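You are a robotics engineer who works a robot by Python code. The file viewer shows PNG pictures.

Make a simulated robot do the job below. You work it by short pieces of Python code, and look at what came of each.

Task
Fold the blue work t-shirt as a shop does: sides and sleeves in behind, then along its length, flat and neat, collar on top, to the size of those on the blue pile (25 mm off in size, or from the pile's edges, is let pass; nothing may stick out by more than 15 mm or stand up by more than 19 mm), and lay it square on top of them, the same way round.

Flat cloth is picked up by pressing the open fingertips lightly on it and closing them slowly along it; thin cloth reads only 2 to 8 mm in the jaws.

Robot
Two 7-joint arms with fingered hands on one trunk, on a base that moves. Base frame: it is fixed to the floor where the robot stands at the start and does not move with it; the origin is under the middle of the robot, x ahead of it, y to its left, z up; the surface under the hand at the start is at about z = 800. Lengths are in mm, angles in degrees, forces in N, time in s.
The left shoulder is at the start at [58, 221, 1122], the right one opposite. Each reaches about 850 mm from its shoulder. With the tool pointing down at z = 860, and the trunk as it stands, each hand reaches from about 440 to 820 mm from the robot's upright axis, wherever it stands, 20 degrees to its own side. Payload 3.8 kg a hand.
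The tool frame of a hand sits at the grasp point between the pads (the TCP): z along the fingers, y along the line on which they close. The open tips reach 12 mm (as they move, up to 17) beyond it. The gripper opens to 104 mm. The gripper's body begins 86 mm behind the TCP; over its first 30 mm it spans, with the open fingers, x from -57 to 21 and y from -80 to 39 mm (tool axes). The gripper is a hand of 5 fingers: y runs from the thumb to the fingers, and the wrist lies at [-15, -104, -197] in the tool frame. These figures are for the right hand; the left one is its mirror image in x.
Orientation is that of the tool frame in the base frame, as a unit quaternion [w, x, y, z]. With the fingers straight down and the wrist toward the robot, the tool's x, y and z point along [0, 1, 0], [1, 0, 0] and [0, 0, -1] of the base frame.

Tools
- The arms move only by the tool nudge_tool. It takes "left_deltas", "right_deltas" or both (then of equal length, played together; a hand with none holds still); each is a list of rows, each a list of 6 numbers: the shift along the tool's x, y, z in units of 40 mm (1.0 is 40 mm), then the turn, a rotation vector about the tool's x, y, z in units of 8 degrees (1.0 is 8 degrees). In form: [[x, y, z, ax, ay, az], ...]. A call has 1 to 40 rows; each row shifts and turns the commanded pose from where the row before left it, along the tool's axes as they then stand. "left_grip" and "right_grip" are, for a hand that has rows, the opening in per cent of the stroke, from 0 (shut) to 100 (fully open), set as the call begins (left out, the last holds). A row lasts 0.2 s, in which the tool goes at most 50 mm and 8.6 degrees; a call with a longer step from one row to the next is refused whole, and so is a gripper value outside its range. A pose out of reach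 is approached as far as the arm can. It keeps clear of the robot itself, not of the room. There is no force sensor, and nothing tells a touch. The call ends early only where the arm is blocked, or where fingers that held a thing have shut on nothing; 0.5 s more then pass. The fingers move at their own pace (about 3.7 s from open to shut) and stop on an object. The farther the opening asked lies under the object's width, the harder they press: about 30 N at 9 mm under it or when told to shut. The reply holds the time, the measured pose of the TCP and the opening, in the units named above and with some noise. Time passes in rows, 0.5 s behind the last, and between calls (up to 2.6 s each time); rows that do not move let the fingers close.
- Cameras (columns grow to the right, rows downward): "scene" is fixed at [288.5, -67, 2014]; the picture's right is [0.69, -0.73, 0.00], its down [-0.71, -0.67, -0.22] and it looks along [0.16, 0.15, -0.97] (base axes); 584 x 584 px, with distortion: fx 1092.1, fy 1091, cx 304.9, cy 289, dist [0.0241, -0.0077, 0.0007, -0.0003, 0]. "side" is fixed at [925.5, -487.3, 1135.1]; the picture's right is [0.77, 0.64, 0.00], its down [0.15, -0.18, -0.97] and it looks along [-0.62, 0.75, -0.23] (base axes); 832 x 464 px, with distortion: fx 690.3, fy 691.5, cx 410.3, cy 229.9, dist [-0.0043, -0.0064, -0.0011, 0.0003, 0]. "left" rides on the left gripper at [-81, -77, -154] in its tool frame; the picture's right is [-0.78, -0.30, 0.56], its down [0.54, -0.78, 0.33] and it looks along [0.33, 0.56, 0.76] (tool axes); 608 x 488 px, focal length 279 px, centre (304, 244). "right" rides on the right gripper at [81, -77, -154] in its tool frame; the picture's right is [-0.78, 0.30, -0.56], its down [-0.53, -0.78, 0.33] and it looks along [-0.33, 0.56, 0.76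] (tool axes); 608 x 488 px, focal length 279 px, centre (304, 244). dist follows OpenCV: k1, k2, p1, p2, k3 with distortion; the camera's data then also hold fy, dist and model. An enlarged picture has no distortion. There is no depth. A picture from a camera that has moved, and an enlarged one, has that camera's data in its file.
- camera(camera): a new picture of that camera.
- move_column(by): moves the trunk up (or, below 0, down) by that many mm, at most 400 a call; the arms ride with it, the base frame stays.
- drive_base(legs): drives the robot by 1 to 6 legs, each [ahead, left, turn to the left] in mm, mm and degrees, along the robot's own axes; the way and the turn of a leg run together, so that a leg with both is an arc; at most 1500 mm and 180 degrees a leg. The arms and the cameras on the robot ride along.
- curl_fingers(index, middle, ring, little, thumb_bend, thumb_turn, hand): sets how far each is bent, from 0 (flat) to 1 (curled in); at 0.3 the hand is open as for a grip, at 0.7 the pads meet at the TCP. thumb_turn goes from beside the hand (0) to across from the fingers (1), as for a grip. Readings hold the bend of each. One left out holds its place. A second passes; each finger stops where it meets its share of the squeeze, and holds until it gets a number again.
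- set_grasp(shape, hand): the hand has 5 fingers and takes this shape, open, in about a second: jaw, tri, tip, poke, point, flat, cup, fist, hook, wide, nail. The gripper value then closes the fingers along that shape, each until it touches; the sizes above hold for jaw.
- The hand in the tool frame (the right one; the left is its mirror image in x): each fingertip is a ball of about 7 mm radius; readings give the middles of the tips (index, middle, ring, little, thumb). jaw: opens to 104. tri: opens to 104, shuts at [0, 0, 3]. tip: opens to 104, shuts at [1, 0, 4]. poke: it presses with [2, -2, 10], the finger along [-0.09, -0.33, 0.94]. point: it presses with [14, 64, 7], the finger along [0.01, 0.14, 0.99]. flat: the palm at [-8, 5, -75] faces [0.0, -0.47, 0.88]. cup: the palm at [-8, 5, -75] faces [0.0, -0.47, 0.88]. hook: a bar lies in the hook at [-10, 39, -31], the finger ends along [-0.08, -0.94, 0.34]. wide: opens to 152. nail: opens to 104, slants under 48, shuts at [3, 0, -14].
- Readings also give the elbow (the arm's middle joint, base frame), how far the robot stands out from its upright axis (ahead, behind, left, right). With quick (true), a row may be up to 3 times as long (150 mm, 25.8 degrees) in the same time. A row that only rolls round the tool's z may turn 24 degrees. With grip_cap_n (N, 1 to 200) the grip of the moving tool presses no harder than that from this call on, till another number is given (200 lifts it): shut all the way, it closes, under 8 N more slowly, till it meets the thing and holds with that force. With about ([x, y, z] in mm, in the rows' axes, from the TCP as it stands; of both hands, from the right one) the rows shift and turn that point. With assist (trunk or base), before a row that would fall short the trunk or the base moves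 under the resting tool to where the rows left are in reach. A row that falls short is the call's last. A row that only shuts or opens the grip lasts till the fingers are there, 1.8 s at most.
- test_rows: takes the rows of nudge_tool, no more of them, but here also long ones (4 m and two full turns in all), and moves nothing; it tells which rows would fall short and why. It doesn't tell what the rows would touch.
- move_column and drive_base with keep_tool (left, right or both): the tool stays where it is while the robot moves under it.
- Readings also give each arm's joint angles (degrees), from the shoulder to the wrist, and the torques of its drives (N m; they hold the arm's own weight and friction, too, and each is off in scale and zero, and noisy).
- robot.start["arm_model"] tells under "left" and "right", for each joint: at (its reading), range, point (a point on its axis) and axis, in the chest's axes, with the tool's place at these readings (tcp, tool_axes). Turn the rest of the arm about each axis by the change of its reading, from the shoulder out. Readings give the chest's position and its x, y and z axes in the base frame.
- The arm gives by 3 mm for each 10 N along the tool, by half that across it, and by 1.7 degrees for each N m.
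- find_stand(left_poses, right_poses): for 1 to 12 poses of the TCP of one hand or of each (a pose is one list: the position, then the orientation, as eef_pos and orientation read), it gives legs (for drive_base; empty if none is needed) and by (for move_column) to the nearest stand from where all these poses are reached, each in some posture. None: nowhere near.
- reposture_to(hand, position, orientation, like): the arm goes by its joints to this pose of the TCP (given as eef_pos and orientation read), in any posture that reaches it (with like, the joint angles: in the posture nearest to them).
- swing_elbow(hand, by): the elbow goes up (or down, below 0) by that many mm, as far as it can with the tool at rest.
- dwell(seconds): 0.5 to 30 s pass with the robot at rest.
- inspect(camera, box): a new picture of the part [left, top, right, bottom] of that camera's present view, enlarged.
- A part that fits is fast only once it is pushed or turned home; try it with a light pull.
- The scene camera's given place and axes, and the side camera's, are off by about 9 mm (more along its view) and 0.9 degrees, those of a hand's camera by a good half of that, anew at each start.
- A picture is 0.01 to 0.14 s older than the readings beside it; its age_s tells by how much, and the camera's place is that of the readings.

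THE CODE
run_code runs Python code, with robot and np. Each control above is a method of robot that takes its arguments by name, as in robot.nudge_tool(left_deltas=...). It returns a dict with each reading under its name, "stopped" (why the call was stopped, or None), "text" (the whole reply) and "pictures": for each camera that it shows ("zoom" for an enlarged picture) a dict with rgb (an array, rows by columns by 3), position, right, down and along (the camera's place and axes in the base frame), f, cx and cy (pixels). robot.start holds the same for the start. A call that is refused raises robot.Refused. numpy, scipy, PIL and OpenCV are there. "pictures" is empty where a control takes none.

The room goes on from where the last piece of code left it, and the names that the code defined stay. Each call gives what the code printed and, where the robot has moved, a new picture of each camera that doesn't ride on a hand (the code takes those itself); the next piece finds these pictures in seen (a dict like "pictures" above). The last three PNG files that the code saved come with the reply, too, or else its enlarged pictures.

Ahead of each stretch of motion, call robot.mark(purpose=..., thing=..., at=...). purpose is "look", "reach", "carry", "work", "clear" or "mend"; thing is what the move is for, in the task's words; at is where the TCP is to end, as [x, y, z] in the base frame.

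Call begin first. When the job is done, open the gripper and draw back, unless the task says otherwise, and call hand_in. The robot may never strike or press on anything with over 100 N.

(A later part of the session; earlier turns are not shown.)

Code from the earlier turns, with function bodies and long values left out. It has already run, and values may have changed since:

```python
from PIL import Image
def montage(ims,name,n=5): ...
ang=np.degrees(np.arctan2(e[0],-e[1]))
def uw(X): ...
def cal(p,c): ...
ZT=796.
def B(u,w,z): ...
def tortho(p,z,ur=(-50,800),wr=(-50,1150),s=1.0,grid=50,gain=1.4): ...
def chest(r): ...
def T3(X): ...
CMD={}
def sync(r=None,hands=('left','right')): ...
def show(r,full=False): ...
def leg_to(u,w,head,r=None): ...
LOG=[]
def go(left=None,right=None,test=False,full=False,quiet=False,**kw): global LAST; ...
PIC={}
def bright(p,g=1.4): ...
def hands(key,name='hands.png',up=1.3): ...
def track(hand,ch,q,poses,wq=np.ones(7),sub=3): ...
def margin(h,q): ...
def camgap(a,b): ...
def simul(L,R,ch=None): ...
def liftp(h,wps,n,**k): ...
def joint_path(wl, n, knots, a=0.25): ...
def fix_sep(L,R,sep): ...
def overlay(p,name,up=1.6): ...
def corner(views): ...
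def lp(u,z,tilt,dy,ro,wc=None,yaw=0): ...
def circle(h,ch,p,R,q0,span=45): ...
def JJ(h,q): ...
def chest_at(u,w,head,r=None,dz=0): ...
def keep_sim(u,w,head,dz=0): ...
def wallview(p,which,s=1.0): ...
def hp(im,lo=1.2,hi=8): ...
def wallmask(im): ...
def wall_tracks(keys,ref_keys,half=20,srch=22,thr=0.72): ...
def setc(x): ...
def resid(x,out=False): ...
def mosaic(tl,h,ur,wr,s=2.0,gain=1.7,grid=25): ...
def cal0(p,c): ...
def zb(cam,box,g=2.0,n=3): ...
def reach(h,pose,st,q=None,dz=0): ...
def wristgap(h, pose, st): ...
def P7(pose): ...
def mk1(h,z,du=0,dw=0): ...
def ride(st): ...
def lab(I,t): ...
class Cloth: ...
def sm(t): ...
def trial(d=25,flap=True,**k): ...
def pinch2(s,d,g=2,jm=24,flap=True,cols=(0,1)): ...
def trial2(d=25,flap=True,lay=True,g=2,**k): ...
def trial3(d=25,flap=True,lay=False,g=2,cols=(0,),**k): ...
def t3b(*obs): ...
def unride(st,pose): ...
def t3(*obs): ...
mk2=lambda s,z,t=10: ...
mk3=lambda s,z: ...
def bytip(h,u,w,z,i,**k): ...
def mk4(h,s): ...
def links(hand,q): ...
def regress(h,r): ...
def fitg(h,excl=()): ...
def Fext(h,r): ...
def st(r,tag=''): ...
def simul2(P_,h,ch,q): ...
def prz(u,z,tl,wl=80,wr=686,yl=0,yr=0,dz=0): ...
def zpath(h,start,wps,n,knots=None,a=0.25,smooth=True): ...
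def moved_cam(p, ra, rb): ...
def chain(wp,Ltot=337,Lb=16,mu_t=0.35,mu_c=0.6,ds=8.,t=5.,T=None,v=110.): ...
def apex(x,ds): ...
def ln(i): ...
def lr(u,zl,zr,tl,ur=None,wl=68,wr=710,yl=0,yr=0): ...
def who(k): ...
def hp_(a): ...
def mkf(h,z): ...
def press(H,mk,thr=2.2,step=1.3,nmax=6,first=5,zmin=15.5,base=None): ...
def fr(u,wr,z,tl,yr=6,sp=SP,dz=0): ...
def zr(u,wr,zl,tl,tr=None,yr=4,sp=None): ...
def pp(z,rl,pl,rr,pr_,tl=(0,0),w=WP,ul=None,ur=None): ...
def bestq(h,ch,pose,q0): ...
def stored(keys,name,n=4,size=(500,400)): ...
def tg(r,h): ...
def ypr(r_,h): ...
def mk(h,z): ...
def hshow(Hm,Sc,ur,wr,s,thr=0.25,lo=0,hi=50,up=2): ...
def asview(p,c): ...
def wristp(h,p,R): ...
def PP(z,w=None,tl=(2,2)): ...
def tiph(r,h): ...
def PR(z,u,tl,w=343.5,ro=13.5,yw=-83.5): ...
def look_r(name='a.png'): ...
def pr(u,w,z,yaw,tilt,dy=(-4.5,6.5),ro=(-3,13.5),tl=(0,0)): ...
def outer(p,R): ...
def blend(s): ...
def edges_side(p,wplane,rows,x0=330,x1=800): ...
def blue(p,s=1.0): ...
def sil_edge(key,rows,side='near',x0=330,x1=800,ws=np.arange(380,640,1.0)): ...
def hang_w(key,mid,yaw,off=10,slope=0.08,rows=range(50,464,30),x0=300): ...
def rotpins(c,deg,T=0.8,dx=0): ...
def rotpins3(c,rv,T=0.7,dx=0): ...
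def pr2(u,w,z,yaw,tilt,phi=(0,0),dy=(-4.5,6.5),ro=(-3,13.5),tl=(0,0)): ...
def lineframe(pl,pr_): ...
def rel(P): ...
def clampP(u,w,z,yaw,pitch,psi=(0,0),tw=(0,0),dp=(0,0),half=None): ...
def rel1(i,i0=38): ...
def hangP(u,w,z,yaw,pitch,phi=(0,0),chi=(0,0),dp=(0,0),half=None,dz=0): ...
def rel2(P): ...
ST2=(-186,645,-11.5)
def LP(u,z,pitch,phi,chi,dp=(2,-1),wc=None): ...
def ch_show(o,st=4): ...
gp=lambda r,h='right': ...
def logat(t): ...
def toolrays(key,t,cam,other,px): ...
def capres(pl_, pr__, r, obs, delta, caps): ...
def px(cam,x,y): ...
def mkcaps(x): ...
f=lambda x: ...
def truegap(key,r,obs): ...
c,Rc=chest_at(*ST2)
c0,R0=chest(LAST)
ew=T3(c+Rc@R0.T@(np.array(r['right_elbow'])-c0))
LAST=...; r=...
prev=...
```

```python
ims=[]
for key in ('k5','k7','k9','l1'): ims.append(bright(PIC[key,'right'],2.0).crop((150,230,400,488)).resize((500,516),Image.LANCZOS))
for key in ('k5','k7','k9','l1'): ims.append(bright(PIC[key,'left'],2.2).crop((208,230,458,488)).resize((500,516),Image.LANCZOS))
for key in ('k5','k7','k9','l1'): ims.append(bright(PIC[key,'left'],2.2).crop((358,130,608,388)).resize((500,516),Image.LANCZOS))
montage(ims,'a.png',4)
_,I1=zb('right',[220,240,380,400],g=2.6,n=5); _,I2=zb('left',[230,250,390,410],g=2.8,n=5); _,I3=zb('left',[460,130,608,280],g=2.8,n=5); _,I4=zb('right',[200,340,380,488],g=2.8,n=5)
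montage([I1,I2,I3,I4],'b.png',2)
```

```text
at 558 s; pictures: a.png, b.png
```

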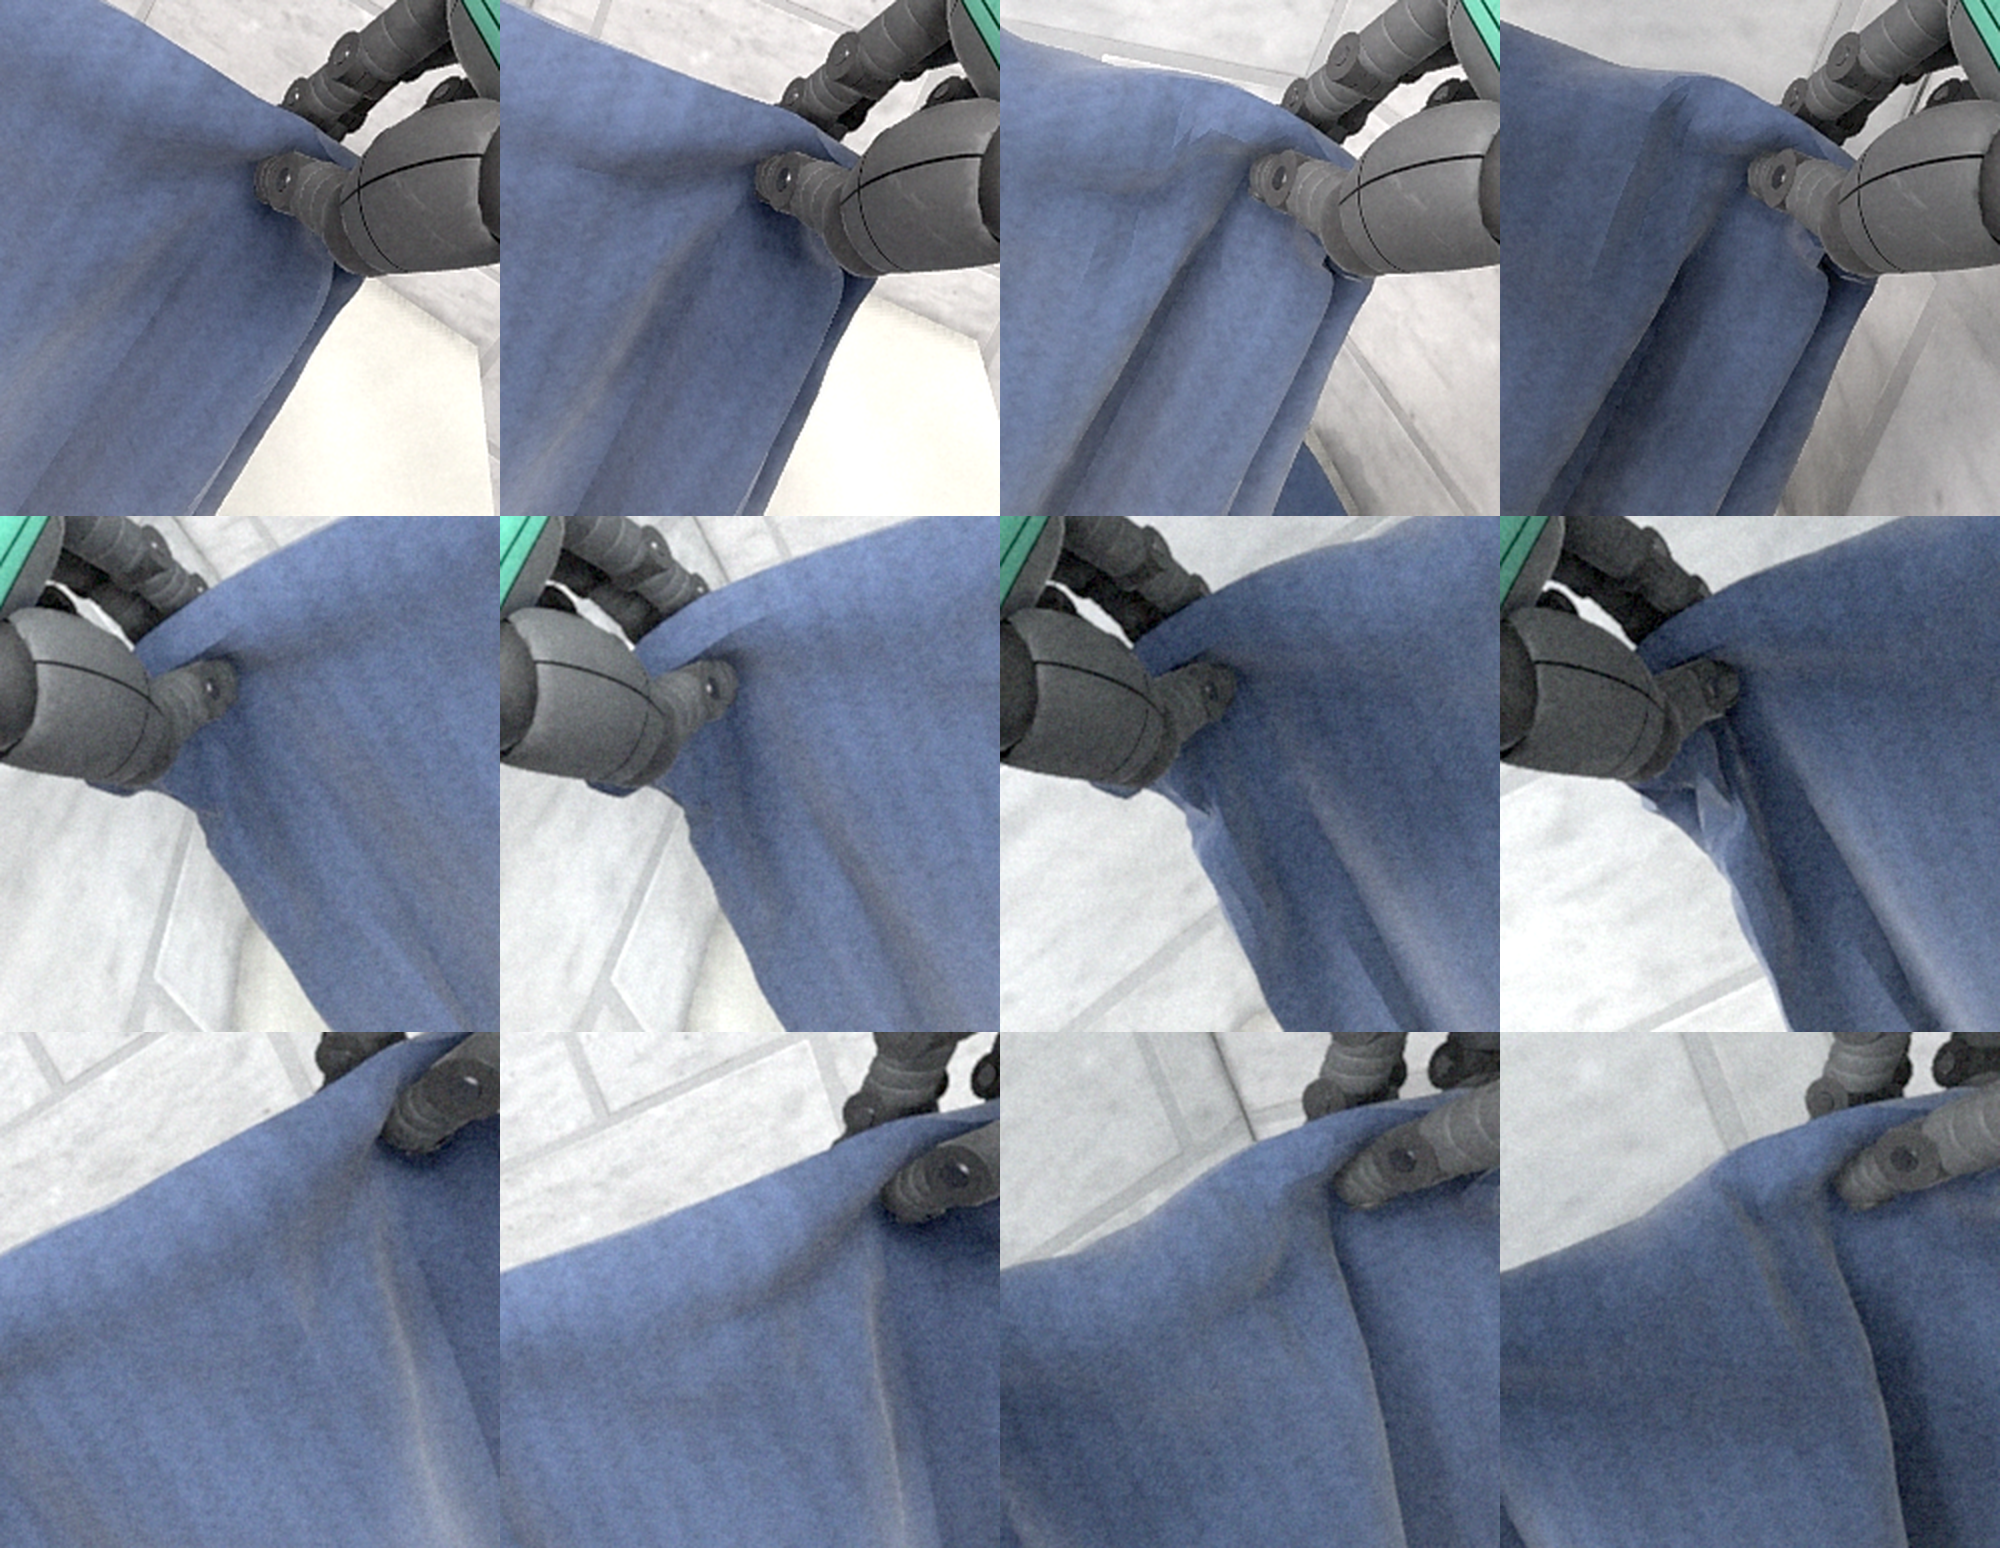

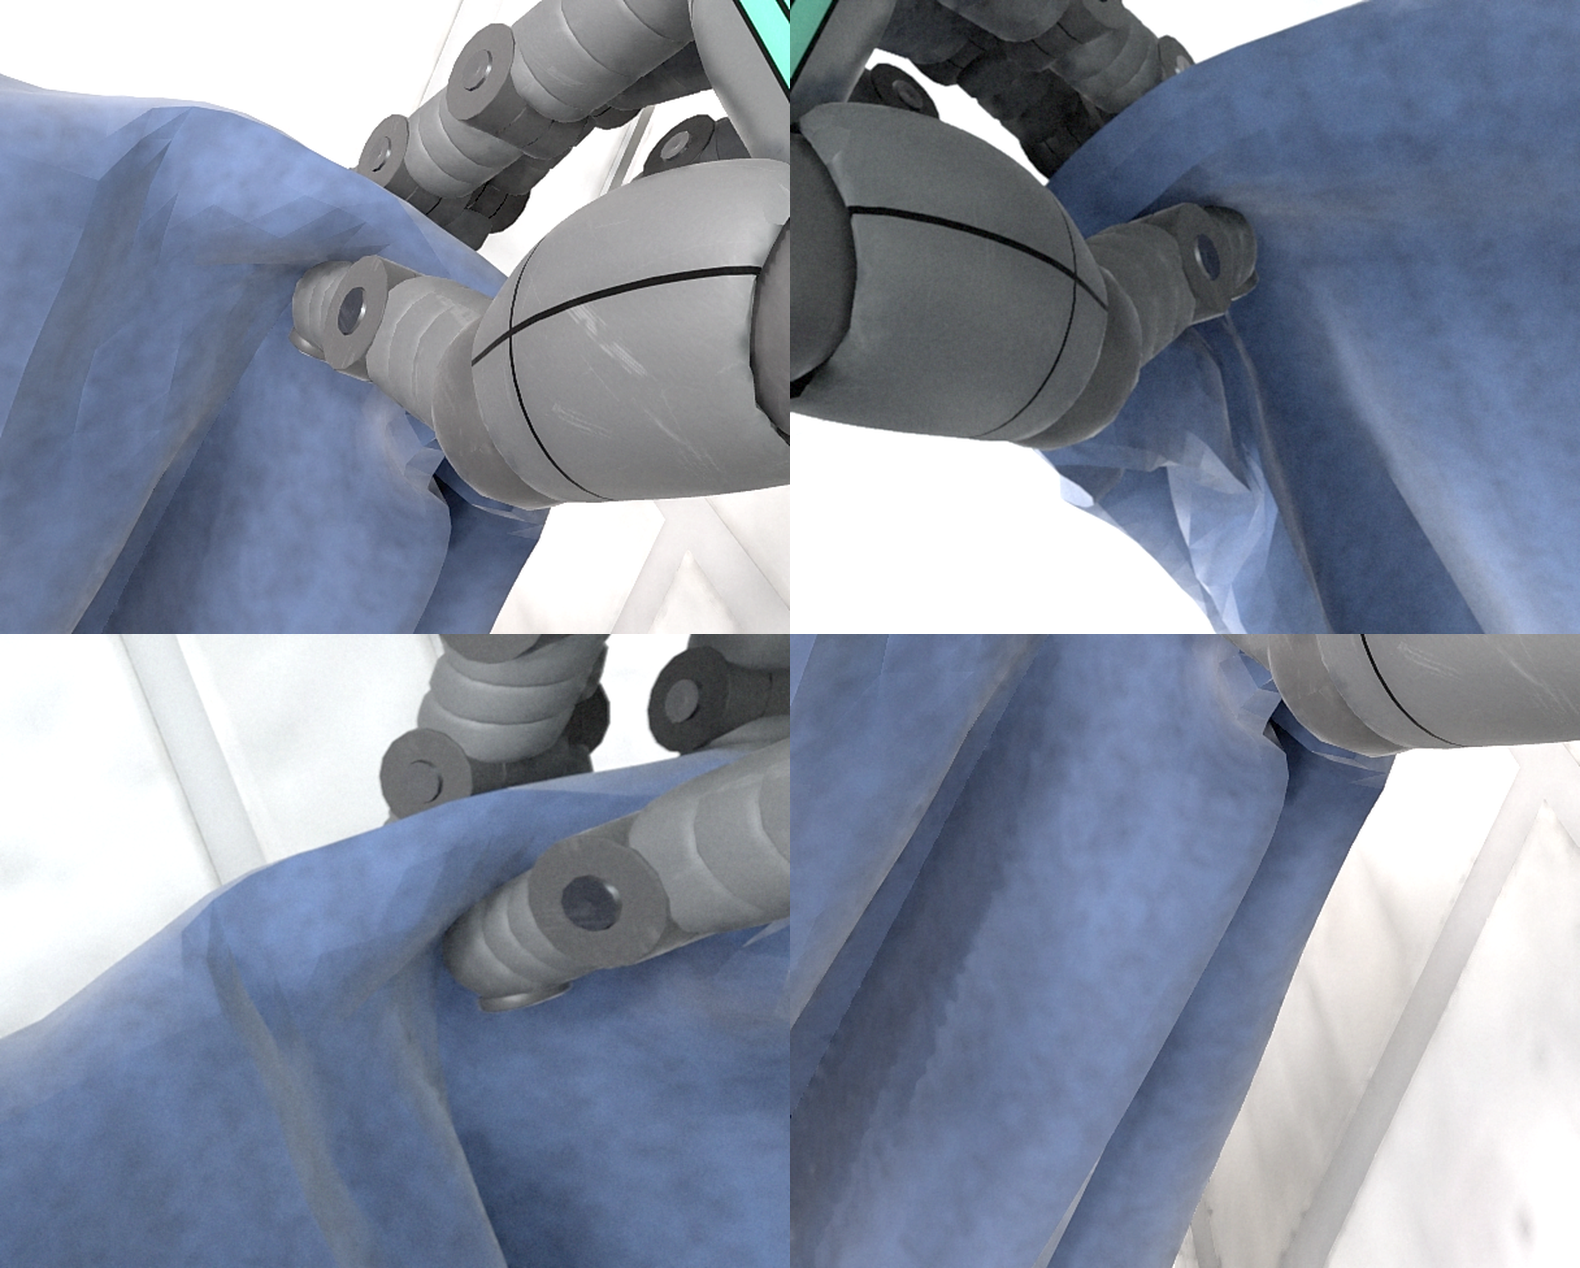

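```python
l1_=leg_to(-190,592,-11)
x,y=B(-190,592,0)[:2]; fake={'robot x, y, heading':[x,y,ang-11]}
l2_=leg_to(-187,634,-10,r=fake); print(l1_,l2_)
r=robot.drive_base(legs=[l1_,l2_]); LAST=r; LOG.append(r); sync(); show(r,True); st(r); print(tg(r,'left'),tg(r,'right'),outer(*CMD['right']))
hands('l2')
STN=(*uw(r['robot x, y, heading'][:2]),r['robot x, y, heading'][2]-ang); print(STN)
for u,pit in ((612,38),(604,40),(604,44)):
    P=LP(u,398,pit,(10,11),(6,-13)); print(u,pit,round(wristgap('left',P['left'],STN)),round(wristgap('right',P['right'],STN)),round(camgap(P['left'],P['right'])),outer(*P['right']))
```

```text
[10.083691902157376, -13.983491292393378, 4.107896728666195] [10.603791380331701, -40.75051676079312, 1.0]
t 560.0 stopped None base [-187.4  628. ] -10.1 chest z 1131.5
left [614.2 797.7 408.4] w=0.0 elbow [187. 514. 368.] err [0. 0. 0.] rot [0. 0. 0.]
   q [104.8, -2.7, -65.8, 39.7, 13.6, -48.0, 65.2] tq [19.92, 1.05, 4.74, 2.64, -0.79, 0.71, -0.04] 
   tips [[-5.7, 10.3, 4.8], [11.3, 7.1, 3.9], [25.8, -3.0, -1.9], [42.5, 1.7, -11.9], [-1.6, -8.6, 3.0]] bend [0.66, 0.7, 0.73, 0.72, 0.69, 1.0]
right [618.6 961.4 408.8] w=0.0 elbow [110. 956. 308.] err [0. 0. 0.] rot [0. 0. 0.]
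   q [89.7, 10.5, -14.9, 41.9, 42.4, -35.5, -3.8] tq [19.88, -0.14, 2.16, 7.36, 0.08, 0.95, 0.03] 
   tips [[6.9, 4.7, 5.1], [-7.7, 3.6, 4.4], [-27.6, -3.7, -2.1], [-42.5, 1.9, -11.8], [4.4, -10.5, 3.8]] bend [0.67, 0.71, 0.73, 0.72, 0.69, 0.99]
 t 560.0 stop None | l [614.2 797.7 408.4] err [0. 0. 0.] F [ 0.9  0.2 -0.3] w 0.0 | r [618.6 961.4 408.8] err [0. 0. 0.] F [-0.   0.6 -0.8] w 0.0
([19.4, 20.3, 28.4], 18.9, 15.7) ([15.5, 18.6, 33.2], 15.2, 14.1) [1051, 1037, 1015, 1033]
(np.float64(-187.38321310117632), np.float64(628.011790868455), np.float64(-10.107896728666194))
612 38 620 605 71 [1096, 1085, 1066, 1084]
604 40 611 594 68 [1095, 1084, 1066, 1083]
604 44 607 589 63 [1092, 1083, 1066, 1082]
at 561 s; pictures: scene, side, hands.png
```

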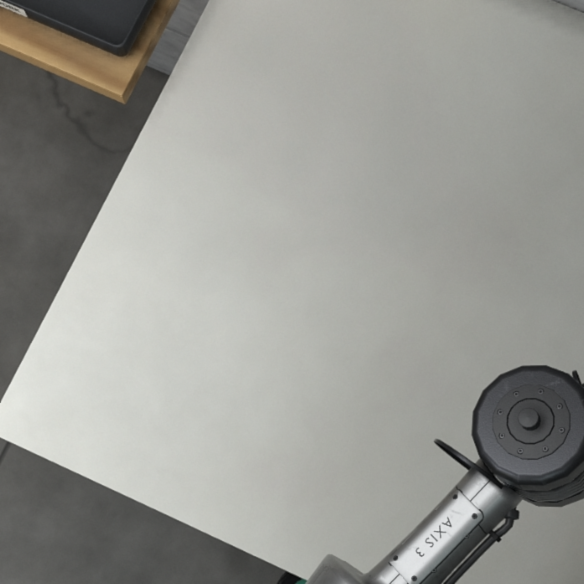

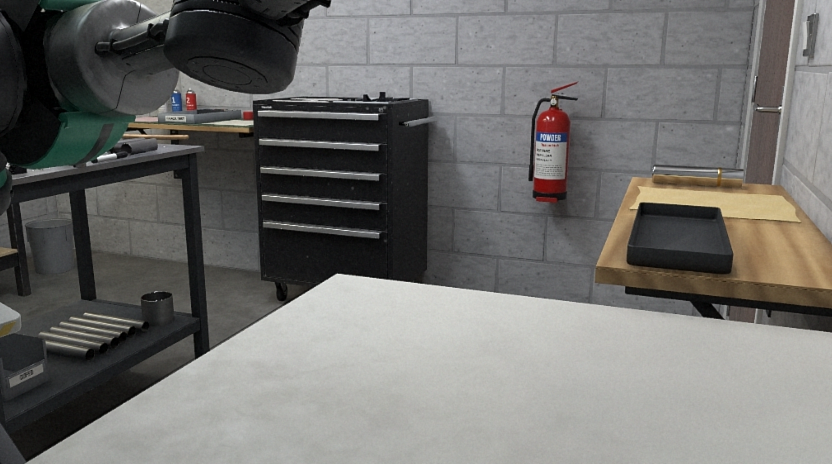

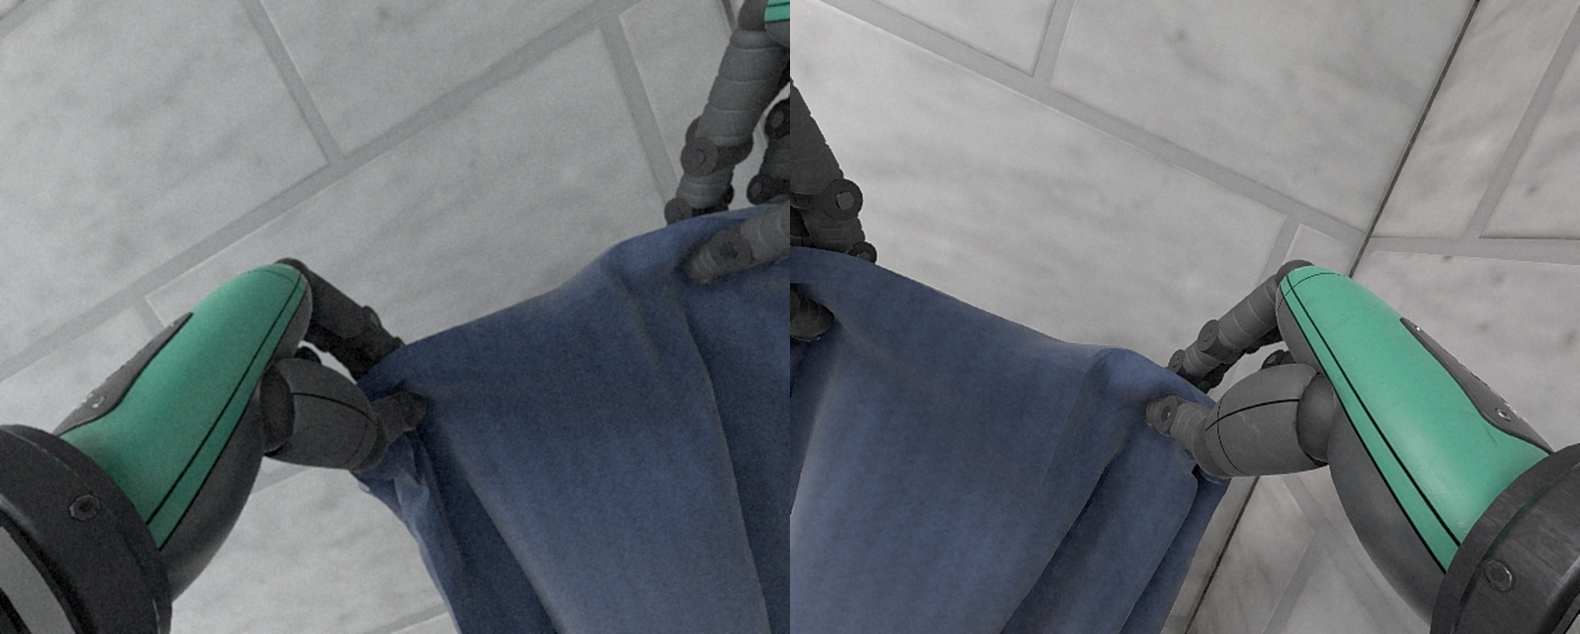

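```python
HALF=86.5; WC=925.5
def LP(u,z,pitch,phi,chi,dp=(2,-1),wc=None,dz=3,half=None): return hangP(u,WC if wc is None else wc,z,0,pitch,phi,chi,dp,dz=dz,half=half)
S0=LP(610,402,40,(9,10.5),(5,-14))
robot.mark(purpose='carry',thing='blue work t-shirt',at=[float(x) for x in LP(297,74,24,(5,5),(7,-15))['right'][0]])
L,R=joint_path([S0],9,[0,1],a=0.45)
t=go(L,R,test=True)
if 'every row is in reach' in t['text']:
    r=go(L,R,full=True); st(r); print(tg(r,'left'),tg(r,'right')); hands('l3')
    a=bright(PIC['l3','left'],1.8).crop((488,60,608,240)).resize((480,720),Image.LANCZOS); b=bright(PIC['l3','right'],1.8).crop((0,70,120,250)).resize((480,720),Image.LANCZOS); montage([a,b],'a.png',2)
```

```text
every row is in reach
left fingertips at the last pose, as now bent (base frame): [[995.0, -323.0, 1204.0], [989.0, -306.0, 1200.0], [976.0, -293.0, 1195.0], [969.0, -277.0, 1203.0], [981.0, -323.0, 1192.0]]
right fingertips at the last pose, as now bent (base frame): [[1044.0, -474.0, 1200.0], [1047.0, -488.0, 1195.0], [1045.0, -508.0, 1188.0], [1047.0, -526.0, 1195.0], [1033.0, -477.0, 1187.0]]
t 563.8 stopped None base [-187.5  627.7] -10.1 chest z 1132.7
left [609.3 839.1 403.6] w=0.0 elbow [163. 561. 385.] err [-0.7  0.1  0.1] rot [ 0.2  0.2 -0.1]
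   q [109.6, -12.4, -78.5, 24.9, 19.2, -41.1, 71.8] tq [19.32, 1.54, 3.15, 0.5, -0.85, 0.58, -0.01] 
   tips [[-5.7, 10.3, 4.8], [11.3, 7.1, 3.9], [27.1, -2.9, -1.7], [42.5, 1.7, -11.9], [-1.6, -8.6, 3.0]] bend [0.66, 0.7, 0.73, 0.72, 0.69, 1.0]
right [ 609.5 1012.   400.6] w=0.0 elbow [100. 974. 297.] err [-0.5  0.   0.1] rot [-0.   0.2  0.1]
   q [86.9, 14.4, -13.0, 43.7, 45.2, -33.9, -8.0] tq [19.69, 1.26, 2.59, 7.07, 0.06, 0.98, -0.02] 
   tips [[6.9, 4.7, 5.1], [-7.7, 3.6, 4.4], [-27.6, -3.7, -2.1], [-42.5, 1.9, -11.8], [4.4, -10.5, 3.8]] bend [0.67, 0.71, 0.73, 0.72, 0.69, 0.99]
 t 563.8 stop None | l [609.3 839.1 403.6] err [-1.  0.  0.] F [-0.3 -0.1 -0.3] w 0.0 | r [ 609.5 1012.   400.6] err [-0.  0.  0.] F [ 1.  -0.5 -0.7] w 0.0
([19.4, 20.3, 29.6], 18.9, 15.7) ([15.5, 18.6, 33.2], 15.2, 14.1)
at 564 s; pictures: scene, side, hands.png, a.png
```

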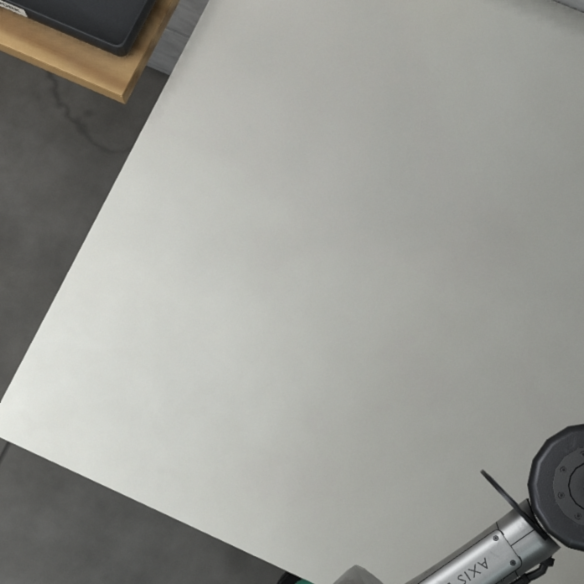

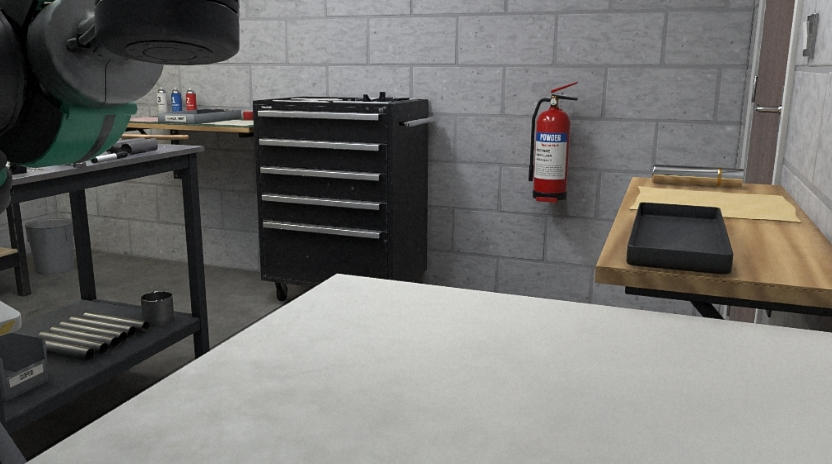

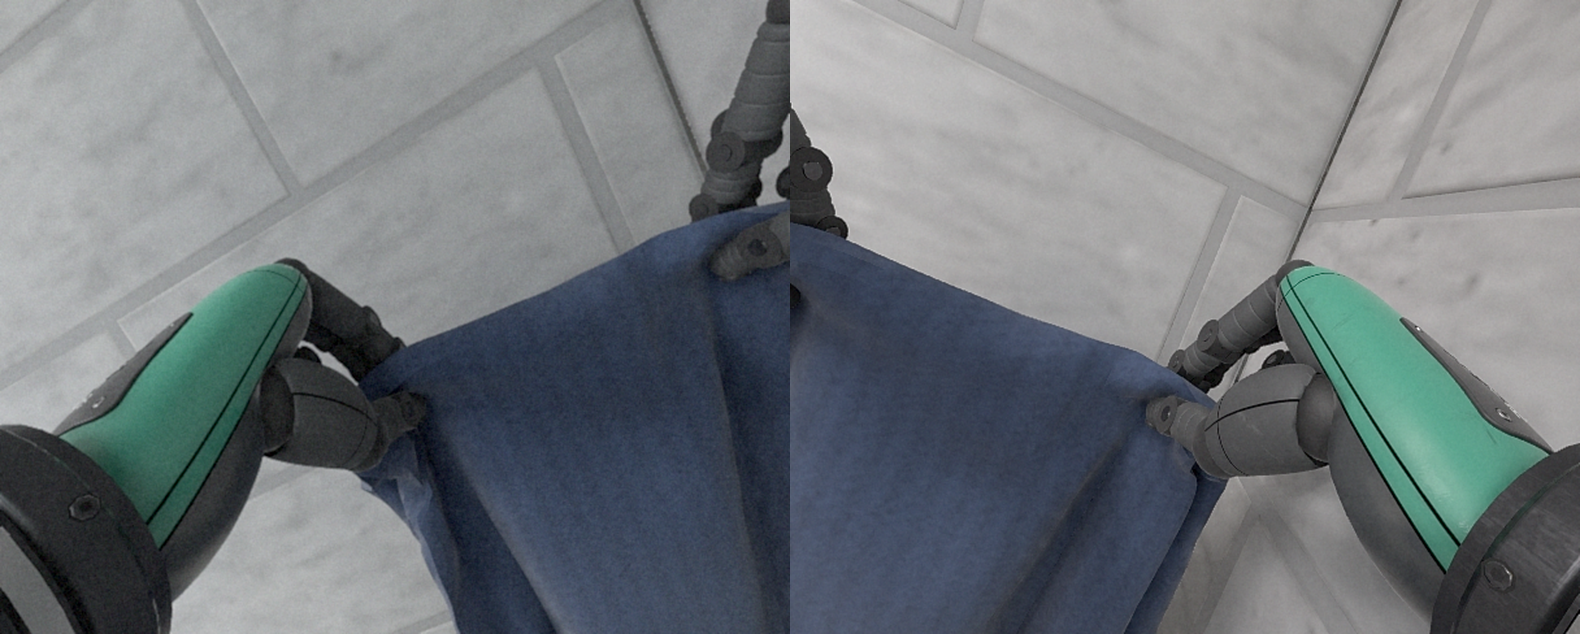

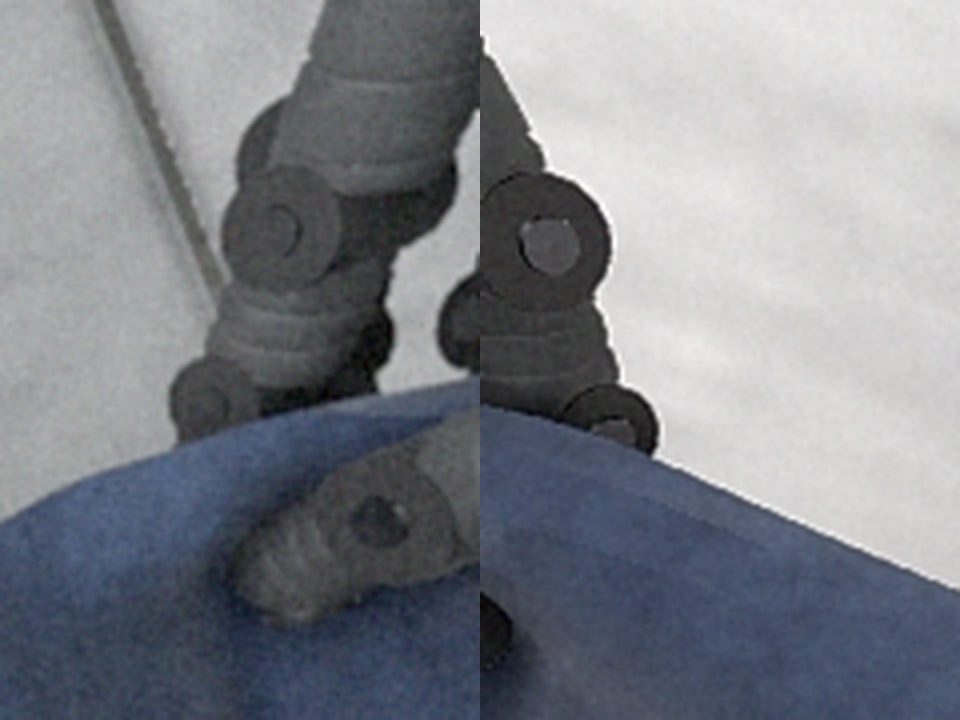

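```python
truegap('l3',LAST,{'left':[px('left',211,403),px('left',282,230)],'right':[px('right',131,436),px('right',68,245)]})
A1=LP(557,330,38,(9,10.5),(5,-14)); A2=LP(467,250,34,(8,9),(6,-15))
L,R=joint_path([A1,A2],14,[0,0.43,1],a=0.25)
o=simul(L,R); t=go(L,R,test=True)
if 'every row is in reach' in t['text'] and max(x[2][1] for x in o['right'])<1022:
    r=go(L,R,full=True); st(r); print(tg(r,'left'),tg(r,'right')); hands('l4')
    a=bright(PIC['l4','left'],1.8).crop((488,60,608,240)).resize((480,720),Image.LANCZOS); b=bright(PIC['l4','right'],1.8).crop((0,70,120,250)).resize((480,720),Image.LANCZOS); montage([a,b],'a.png',2)
```

```text
l3 right hand offset (left, fwd, down) [ 8.9  3.  -3.8] res 3.2 true spacing 164.0
left max err 0.2 min margin 12 end q [ 95.  10. -86.  85.   8. -72.  91.] elbow [202. 451. 311.] max elbow w 554
right max err 0.2 min margin 38 end q [ 43.  27.  -4.  96.  38. -44.  10.] elbow [ -24. 1018.  130.] max elbow w 1018
every row is in reach
left fingertips at the last pose, as now bent (base frame): [[860.0, -369.0, 1051.0], [855.0, -352.0, 1047.0], [841.0, -339.0, 1043.0], [836.0, -322.0, 1051.0], [845.0, -369.0, 1040.0]]
right fingertips at the last pose, as now bent (base frame): [[909.0, -521.0, 1047.0], [912.0, -535.0, 1042.0], [909.0, -555.0, 1036.0], [912.0, -572.0, 1043.0], [898.0, -524.0, 1036.0]]
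t 567.6 stopped None base [-187.5  627.7] -10.1 chest z 1130.9
left [467.2 839.1 251.2] w=0.0 elbow [202. 451. 322.] err [ 0.2  0.1 -0.3] rot [-0.3  0.2  0.2]
   q [98.2, 10.6, -89.1, 84.6, 9.8, -72.1, 93.5] tq [16.74, -0.6, 8.4, 0.08, -1.04, 0.21, -0.09] 
   tips [[-5.7, 10.3, 4.8], [11.3, 7.1, 3.9], [25.7, -2.4, -2.1], [42.5, 1.7, -11.9], [-1.6, -8.6, 3.0]] bend [0.66, 0.7, 0.73, 0.72, 0.69, 1.0]
right [ 467.1 1012.6  249.3] w=0.0 elbow [ -23. 1019.  129.] err [0.1 0.6 0.8] rot [-0.3 -0.1 -0.2]
   q [43.5, 27.2, -3.9, 95.9, 38.3, -44.4, 9.6] tq [13.46, 4.2, 4.52, 6.3, -0.05, 0.89, 0.0] 
   tips [[6.9, 4.7, 5.1], [-7.7, 3.6, 4.4], [-27.6, -3.7, -2.1], [-42.5, 1.9, -11.8], [4.7, -11.6, 2.8]] bend [0.67, 0.71, 0.73, 0.72, 0.69, 0.99]
 t 567.6 stop None | l [467.2 839.1 251.2] err [ 0.  0. -0.] F [ 0.8 -0.4  0.5] w 0.0 | r [ 467.1 1012.6  249.3] err [0. 1. 1.] F [ 2.2 -0.2 -0.4] w 0.0
([19.4, 20.3, 28.5], 18.9, 15.7) ([16.6, 19.7, 33.6], 16.3, 15.2)
at 568 s; pictures: scene, side, hands.png, a.png
```

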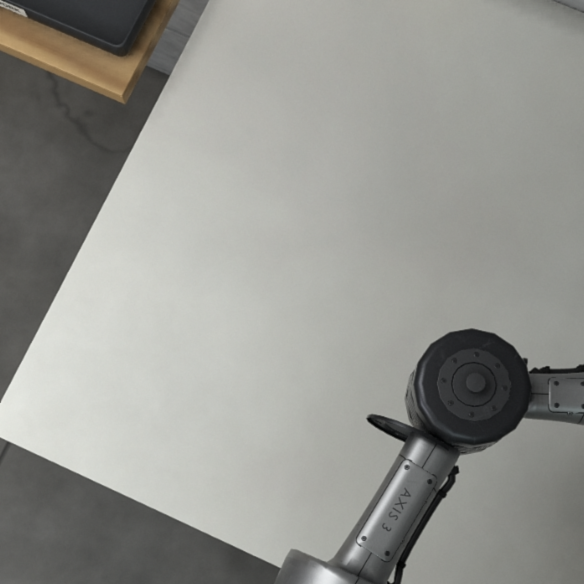

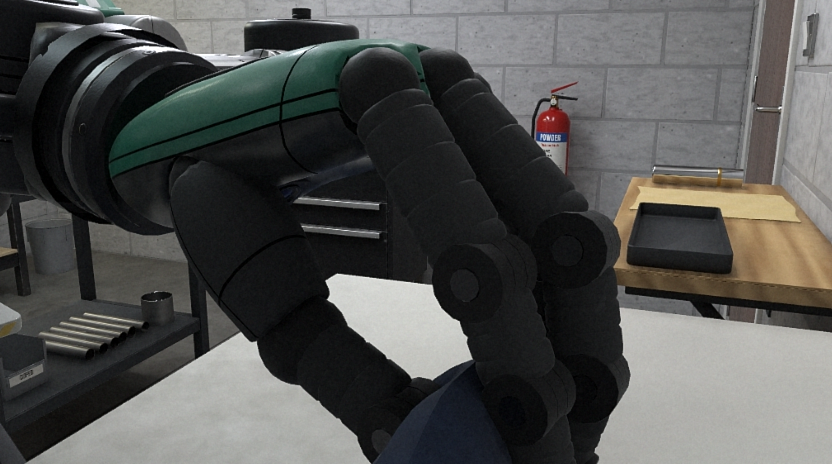

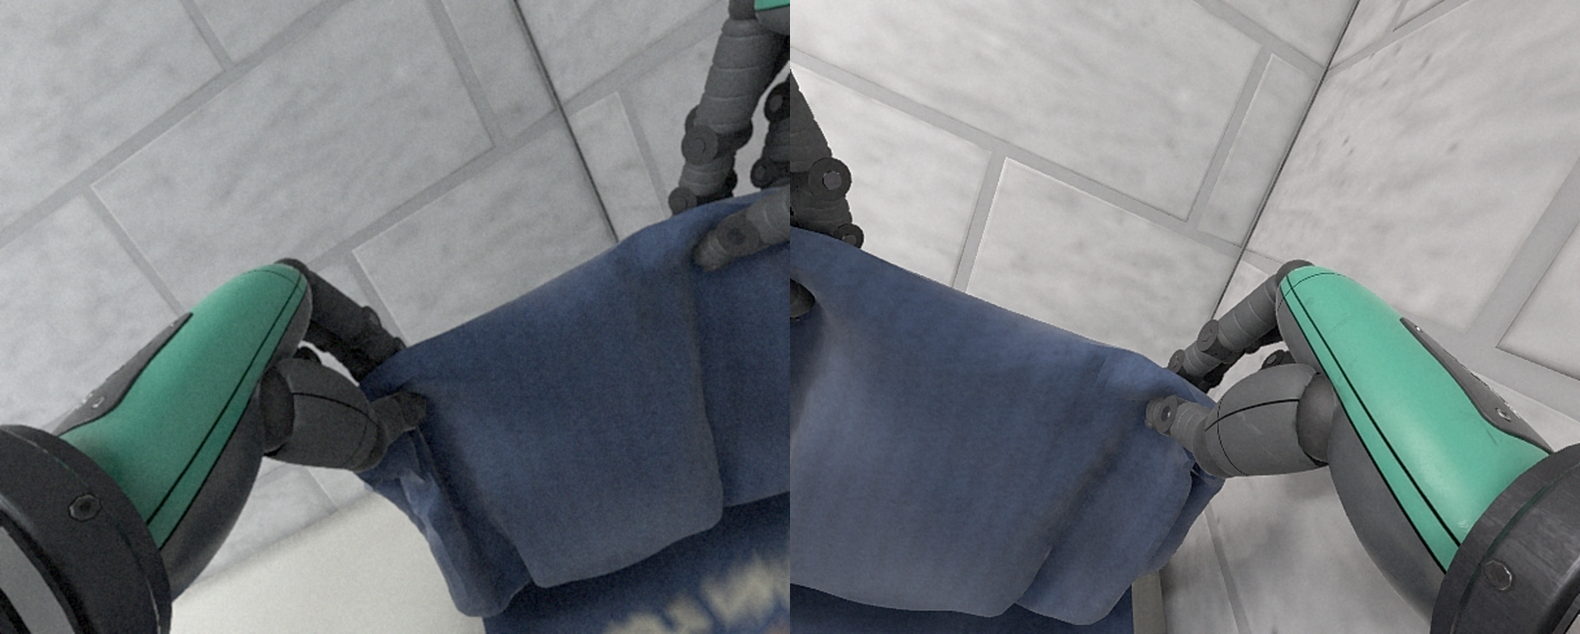

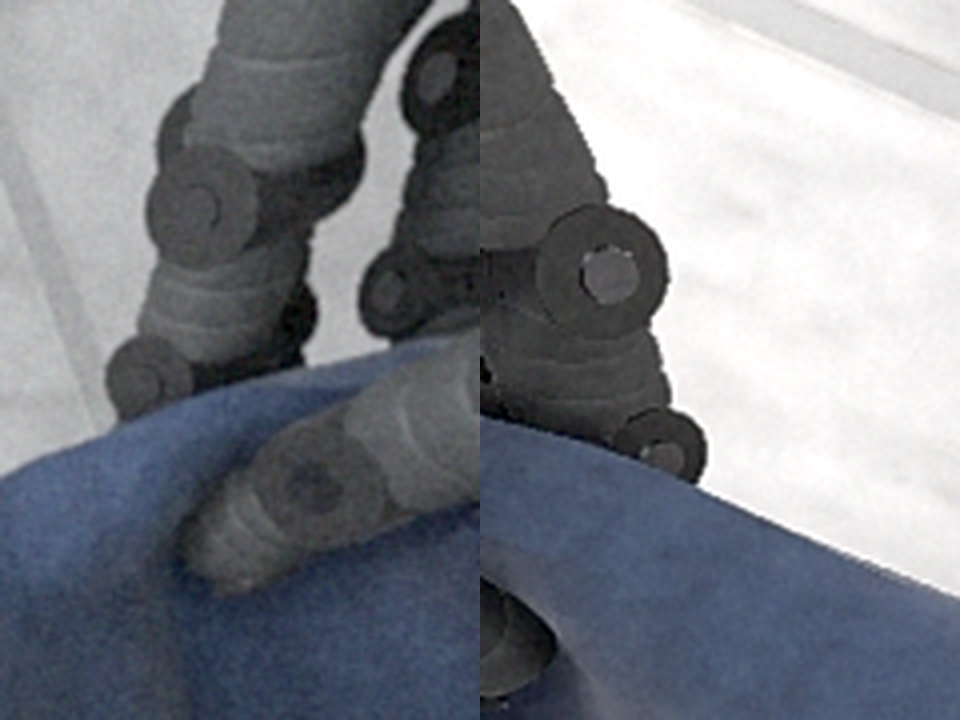

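```python
truegap('l4',LAST,{'left':[px('left',147,381),px('left',202,206)],'right':[px('right',181,456),px('right',122,273)]})
ch=chest(LAST); cc,e=circle('right',ch,*CMD['right'],np.array(LAST['right_joint angles']),span=16)
A3=LP(374,160,27,(6,6),(7,-16),half=87.5); A4=LP(318,104,22,(4,4),(8,-16),half=88); A5=LP(300,80,20,(4,4),(8,-16),half=88)
L,R=joint_path([A3,A4,A5],16,[0,0.54,0.87,1],a=0.25)
print([outer(*x)[0] for x in R[::3]],[round(camgap(a,b)) for a,b in zip(L,R)][::3])
for q,el in cc[::2]:
    if T3(el)[1]<1022:
        o=track('right',ch,q,R); print(q.round(),T3(el).round(),'->',[x[2].round().astype(int).tolist() for x in o[3::4]],round(min(margin('right',x[0]).min() for x in o)))
```

```text
l4 right hand offset (left, fwd, down) [12.8  2.4 -4.1] res 3.9 true spacing 160.7
[1091, 1091, 1090, 1091, 1092, 1093] [65, 66, 67, 68, 69, 70]
[ 43.  27.  -4.  96.  38. -45.  10.] [ -23. 1018.  128.] -> [[-57, 1023, 111], [-114, 1026, 93], [-172, 1025, 86], [-203, 1021, 86]] 24
[ 43.  23.  -0.  96.  37. -47.   5.] [ -15. 1000.  120.] -> [[-48, 1003, 102], [-105, 1004, 81], [-162, 1001, 71], [-194, 995, 70]] 24
[ 43.  18.   4.  96.  36. -50.   1.] [ -7. 981. 115.] -> [[-39, 982, 94], [-94, 980, 71], [-151, 975, 59], [-183, 969, 57]] 24
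[ 44.  13.   7.  96.  35. -52.  -4.] [  2. 961. 111.] -> [[-29, 960, 90], [-83, 956, 64], [-138, 950, 51], [-170, 943, 47]] 24
[ 45.   8.  11.  96.  33. -54.  -8.] [ 11. 940. 110.] -> [[-19, 938, 88], [-70, 932, 61], [-124, 924, 45], [-155, 917, 41]] 24
[ 46.   4.  15.  96.  31. -57. -13.] [ 20. 920. 110.] -> [[-8, 916, 88], [-58, 908, 60], [-109, 899, 43], [-139, 891, 38]] 24
[ 47.  -1.  18.  96.  29. -59. -17.] [ 29. 900. 114.] -> [[2, 895, 91], [-44, 884, 63], [-93, 874, 45], [-122, 866, 39]] 20
[ 49.  -5.  22.  96.  27. -61. -21.] [ 38. 881. 119.] -> [[13, 874, 97], [-31, 862, 68], [-76, 850, 49], [-103, 842, 42]] 15
[ 51.  -9.  26.  96.  25. -63. -26.] [ 46. 862. 127.] -> [[23, 854, 105], [-17, 840, 77], [-60, 828, 57], [-87, 823, 48]] 10
at 568 s; pictures: none, as the robot has not moved
```

```python
r=robot.swing_elbow(hand='right',by=-12); LAST=r; LOG.append(r); show(r,True)
hands('l5')
I1=tortho(cal(PIC['l5','left'],'left'),ZT+36,ur=(330,640),wr=(720,1120),s=2.2,grid=25,gain=1.7); I2=tortho(cal(PIC['l5','right'],'right'),ZT+36,ur=(330,640),wr=(720,1120),s=2.2,grid=25,gain=1.7)
montage([I1,I2],'a.png',2)
```

```text
t 571.8 stopped None base [-187.5  627.7] -10.1 chest z 1131.9
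left [467.1 839.  251.1] w=0.0 elbow [202. 451. 323.] err [ 0.1  0.  -0.4] rot [-0.3  0.2  0.2]
   q [98.1, 10.6, -89.2, 84.6, 9.7, -72.0, 93.6] tq [16.53, 0.4, 8.24, 0.12, -1.13, 0.14, -0.05] 
   tips [[-5.7, 10.3, 4.8], [11.3, 7.1, 3.9], [25.7, -2.4, -2.1], [42.5, 1.7, -11.9], [-1.6, -8.6, 3.0]] bend [0.66, 0.7, 0.73, 0.72, 0.69, 1.0]
right [ 466.9 1012.3  249. ] w=0.0 elbow [-14. 996. 120.] err [-0.1  0.3  0.5] rot [-0.1 -0.2 -0.1]
   q [43.2, 21.4, 0.7, 95.9, 37.1, -47.6, 3.8] tq [13.84, 3.19, 3.04, 6.32, -0.09, 0.96, 0.09] 
   tips [[6.9, 4.7, 5.1], [-7.7, 3.6, 4.4], [-27.6, -3.7, -2.1], [-42.5, 1.9, -11.8], [4.7, -11.6, 2.8]] bend [0.67, 0.71, 0.73, 0.72, 0.69, 0.99]
at 572 s; pictures: scene, side, hands.png, a.png
```

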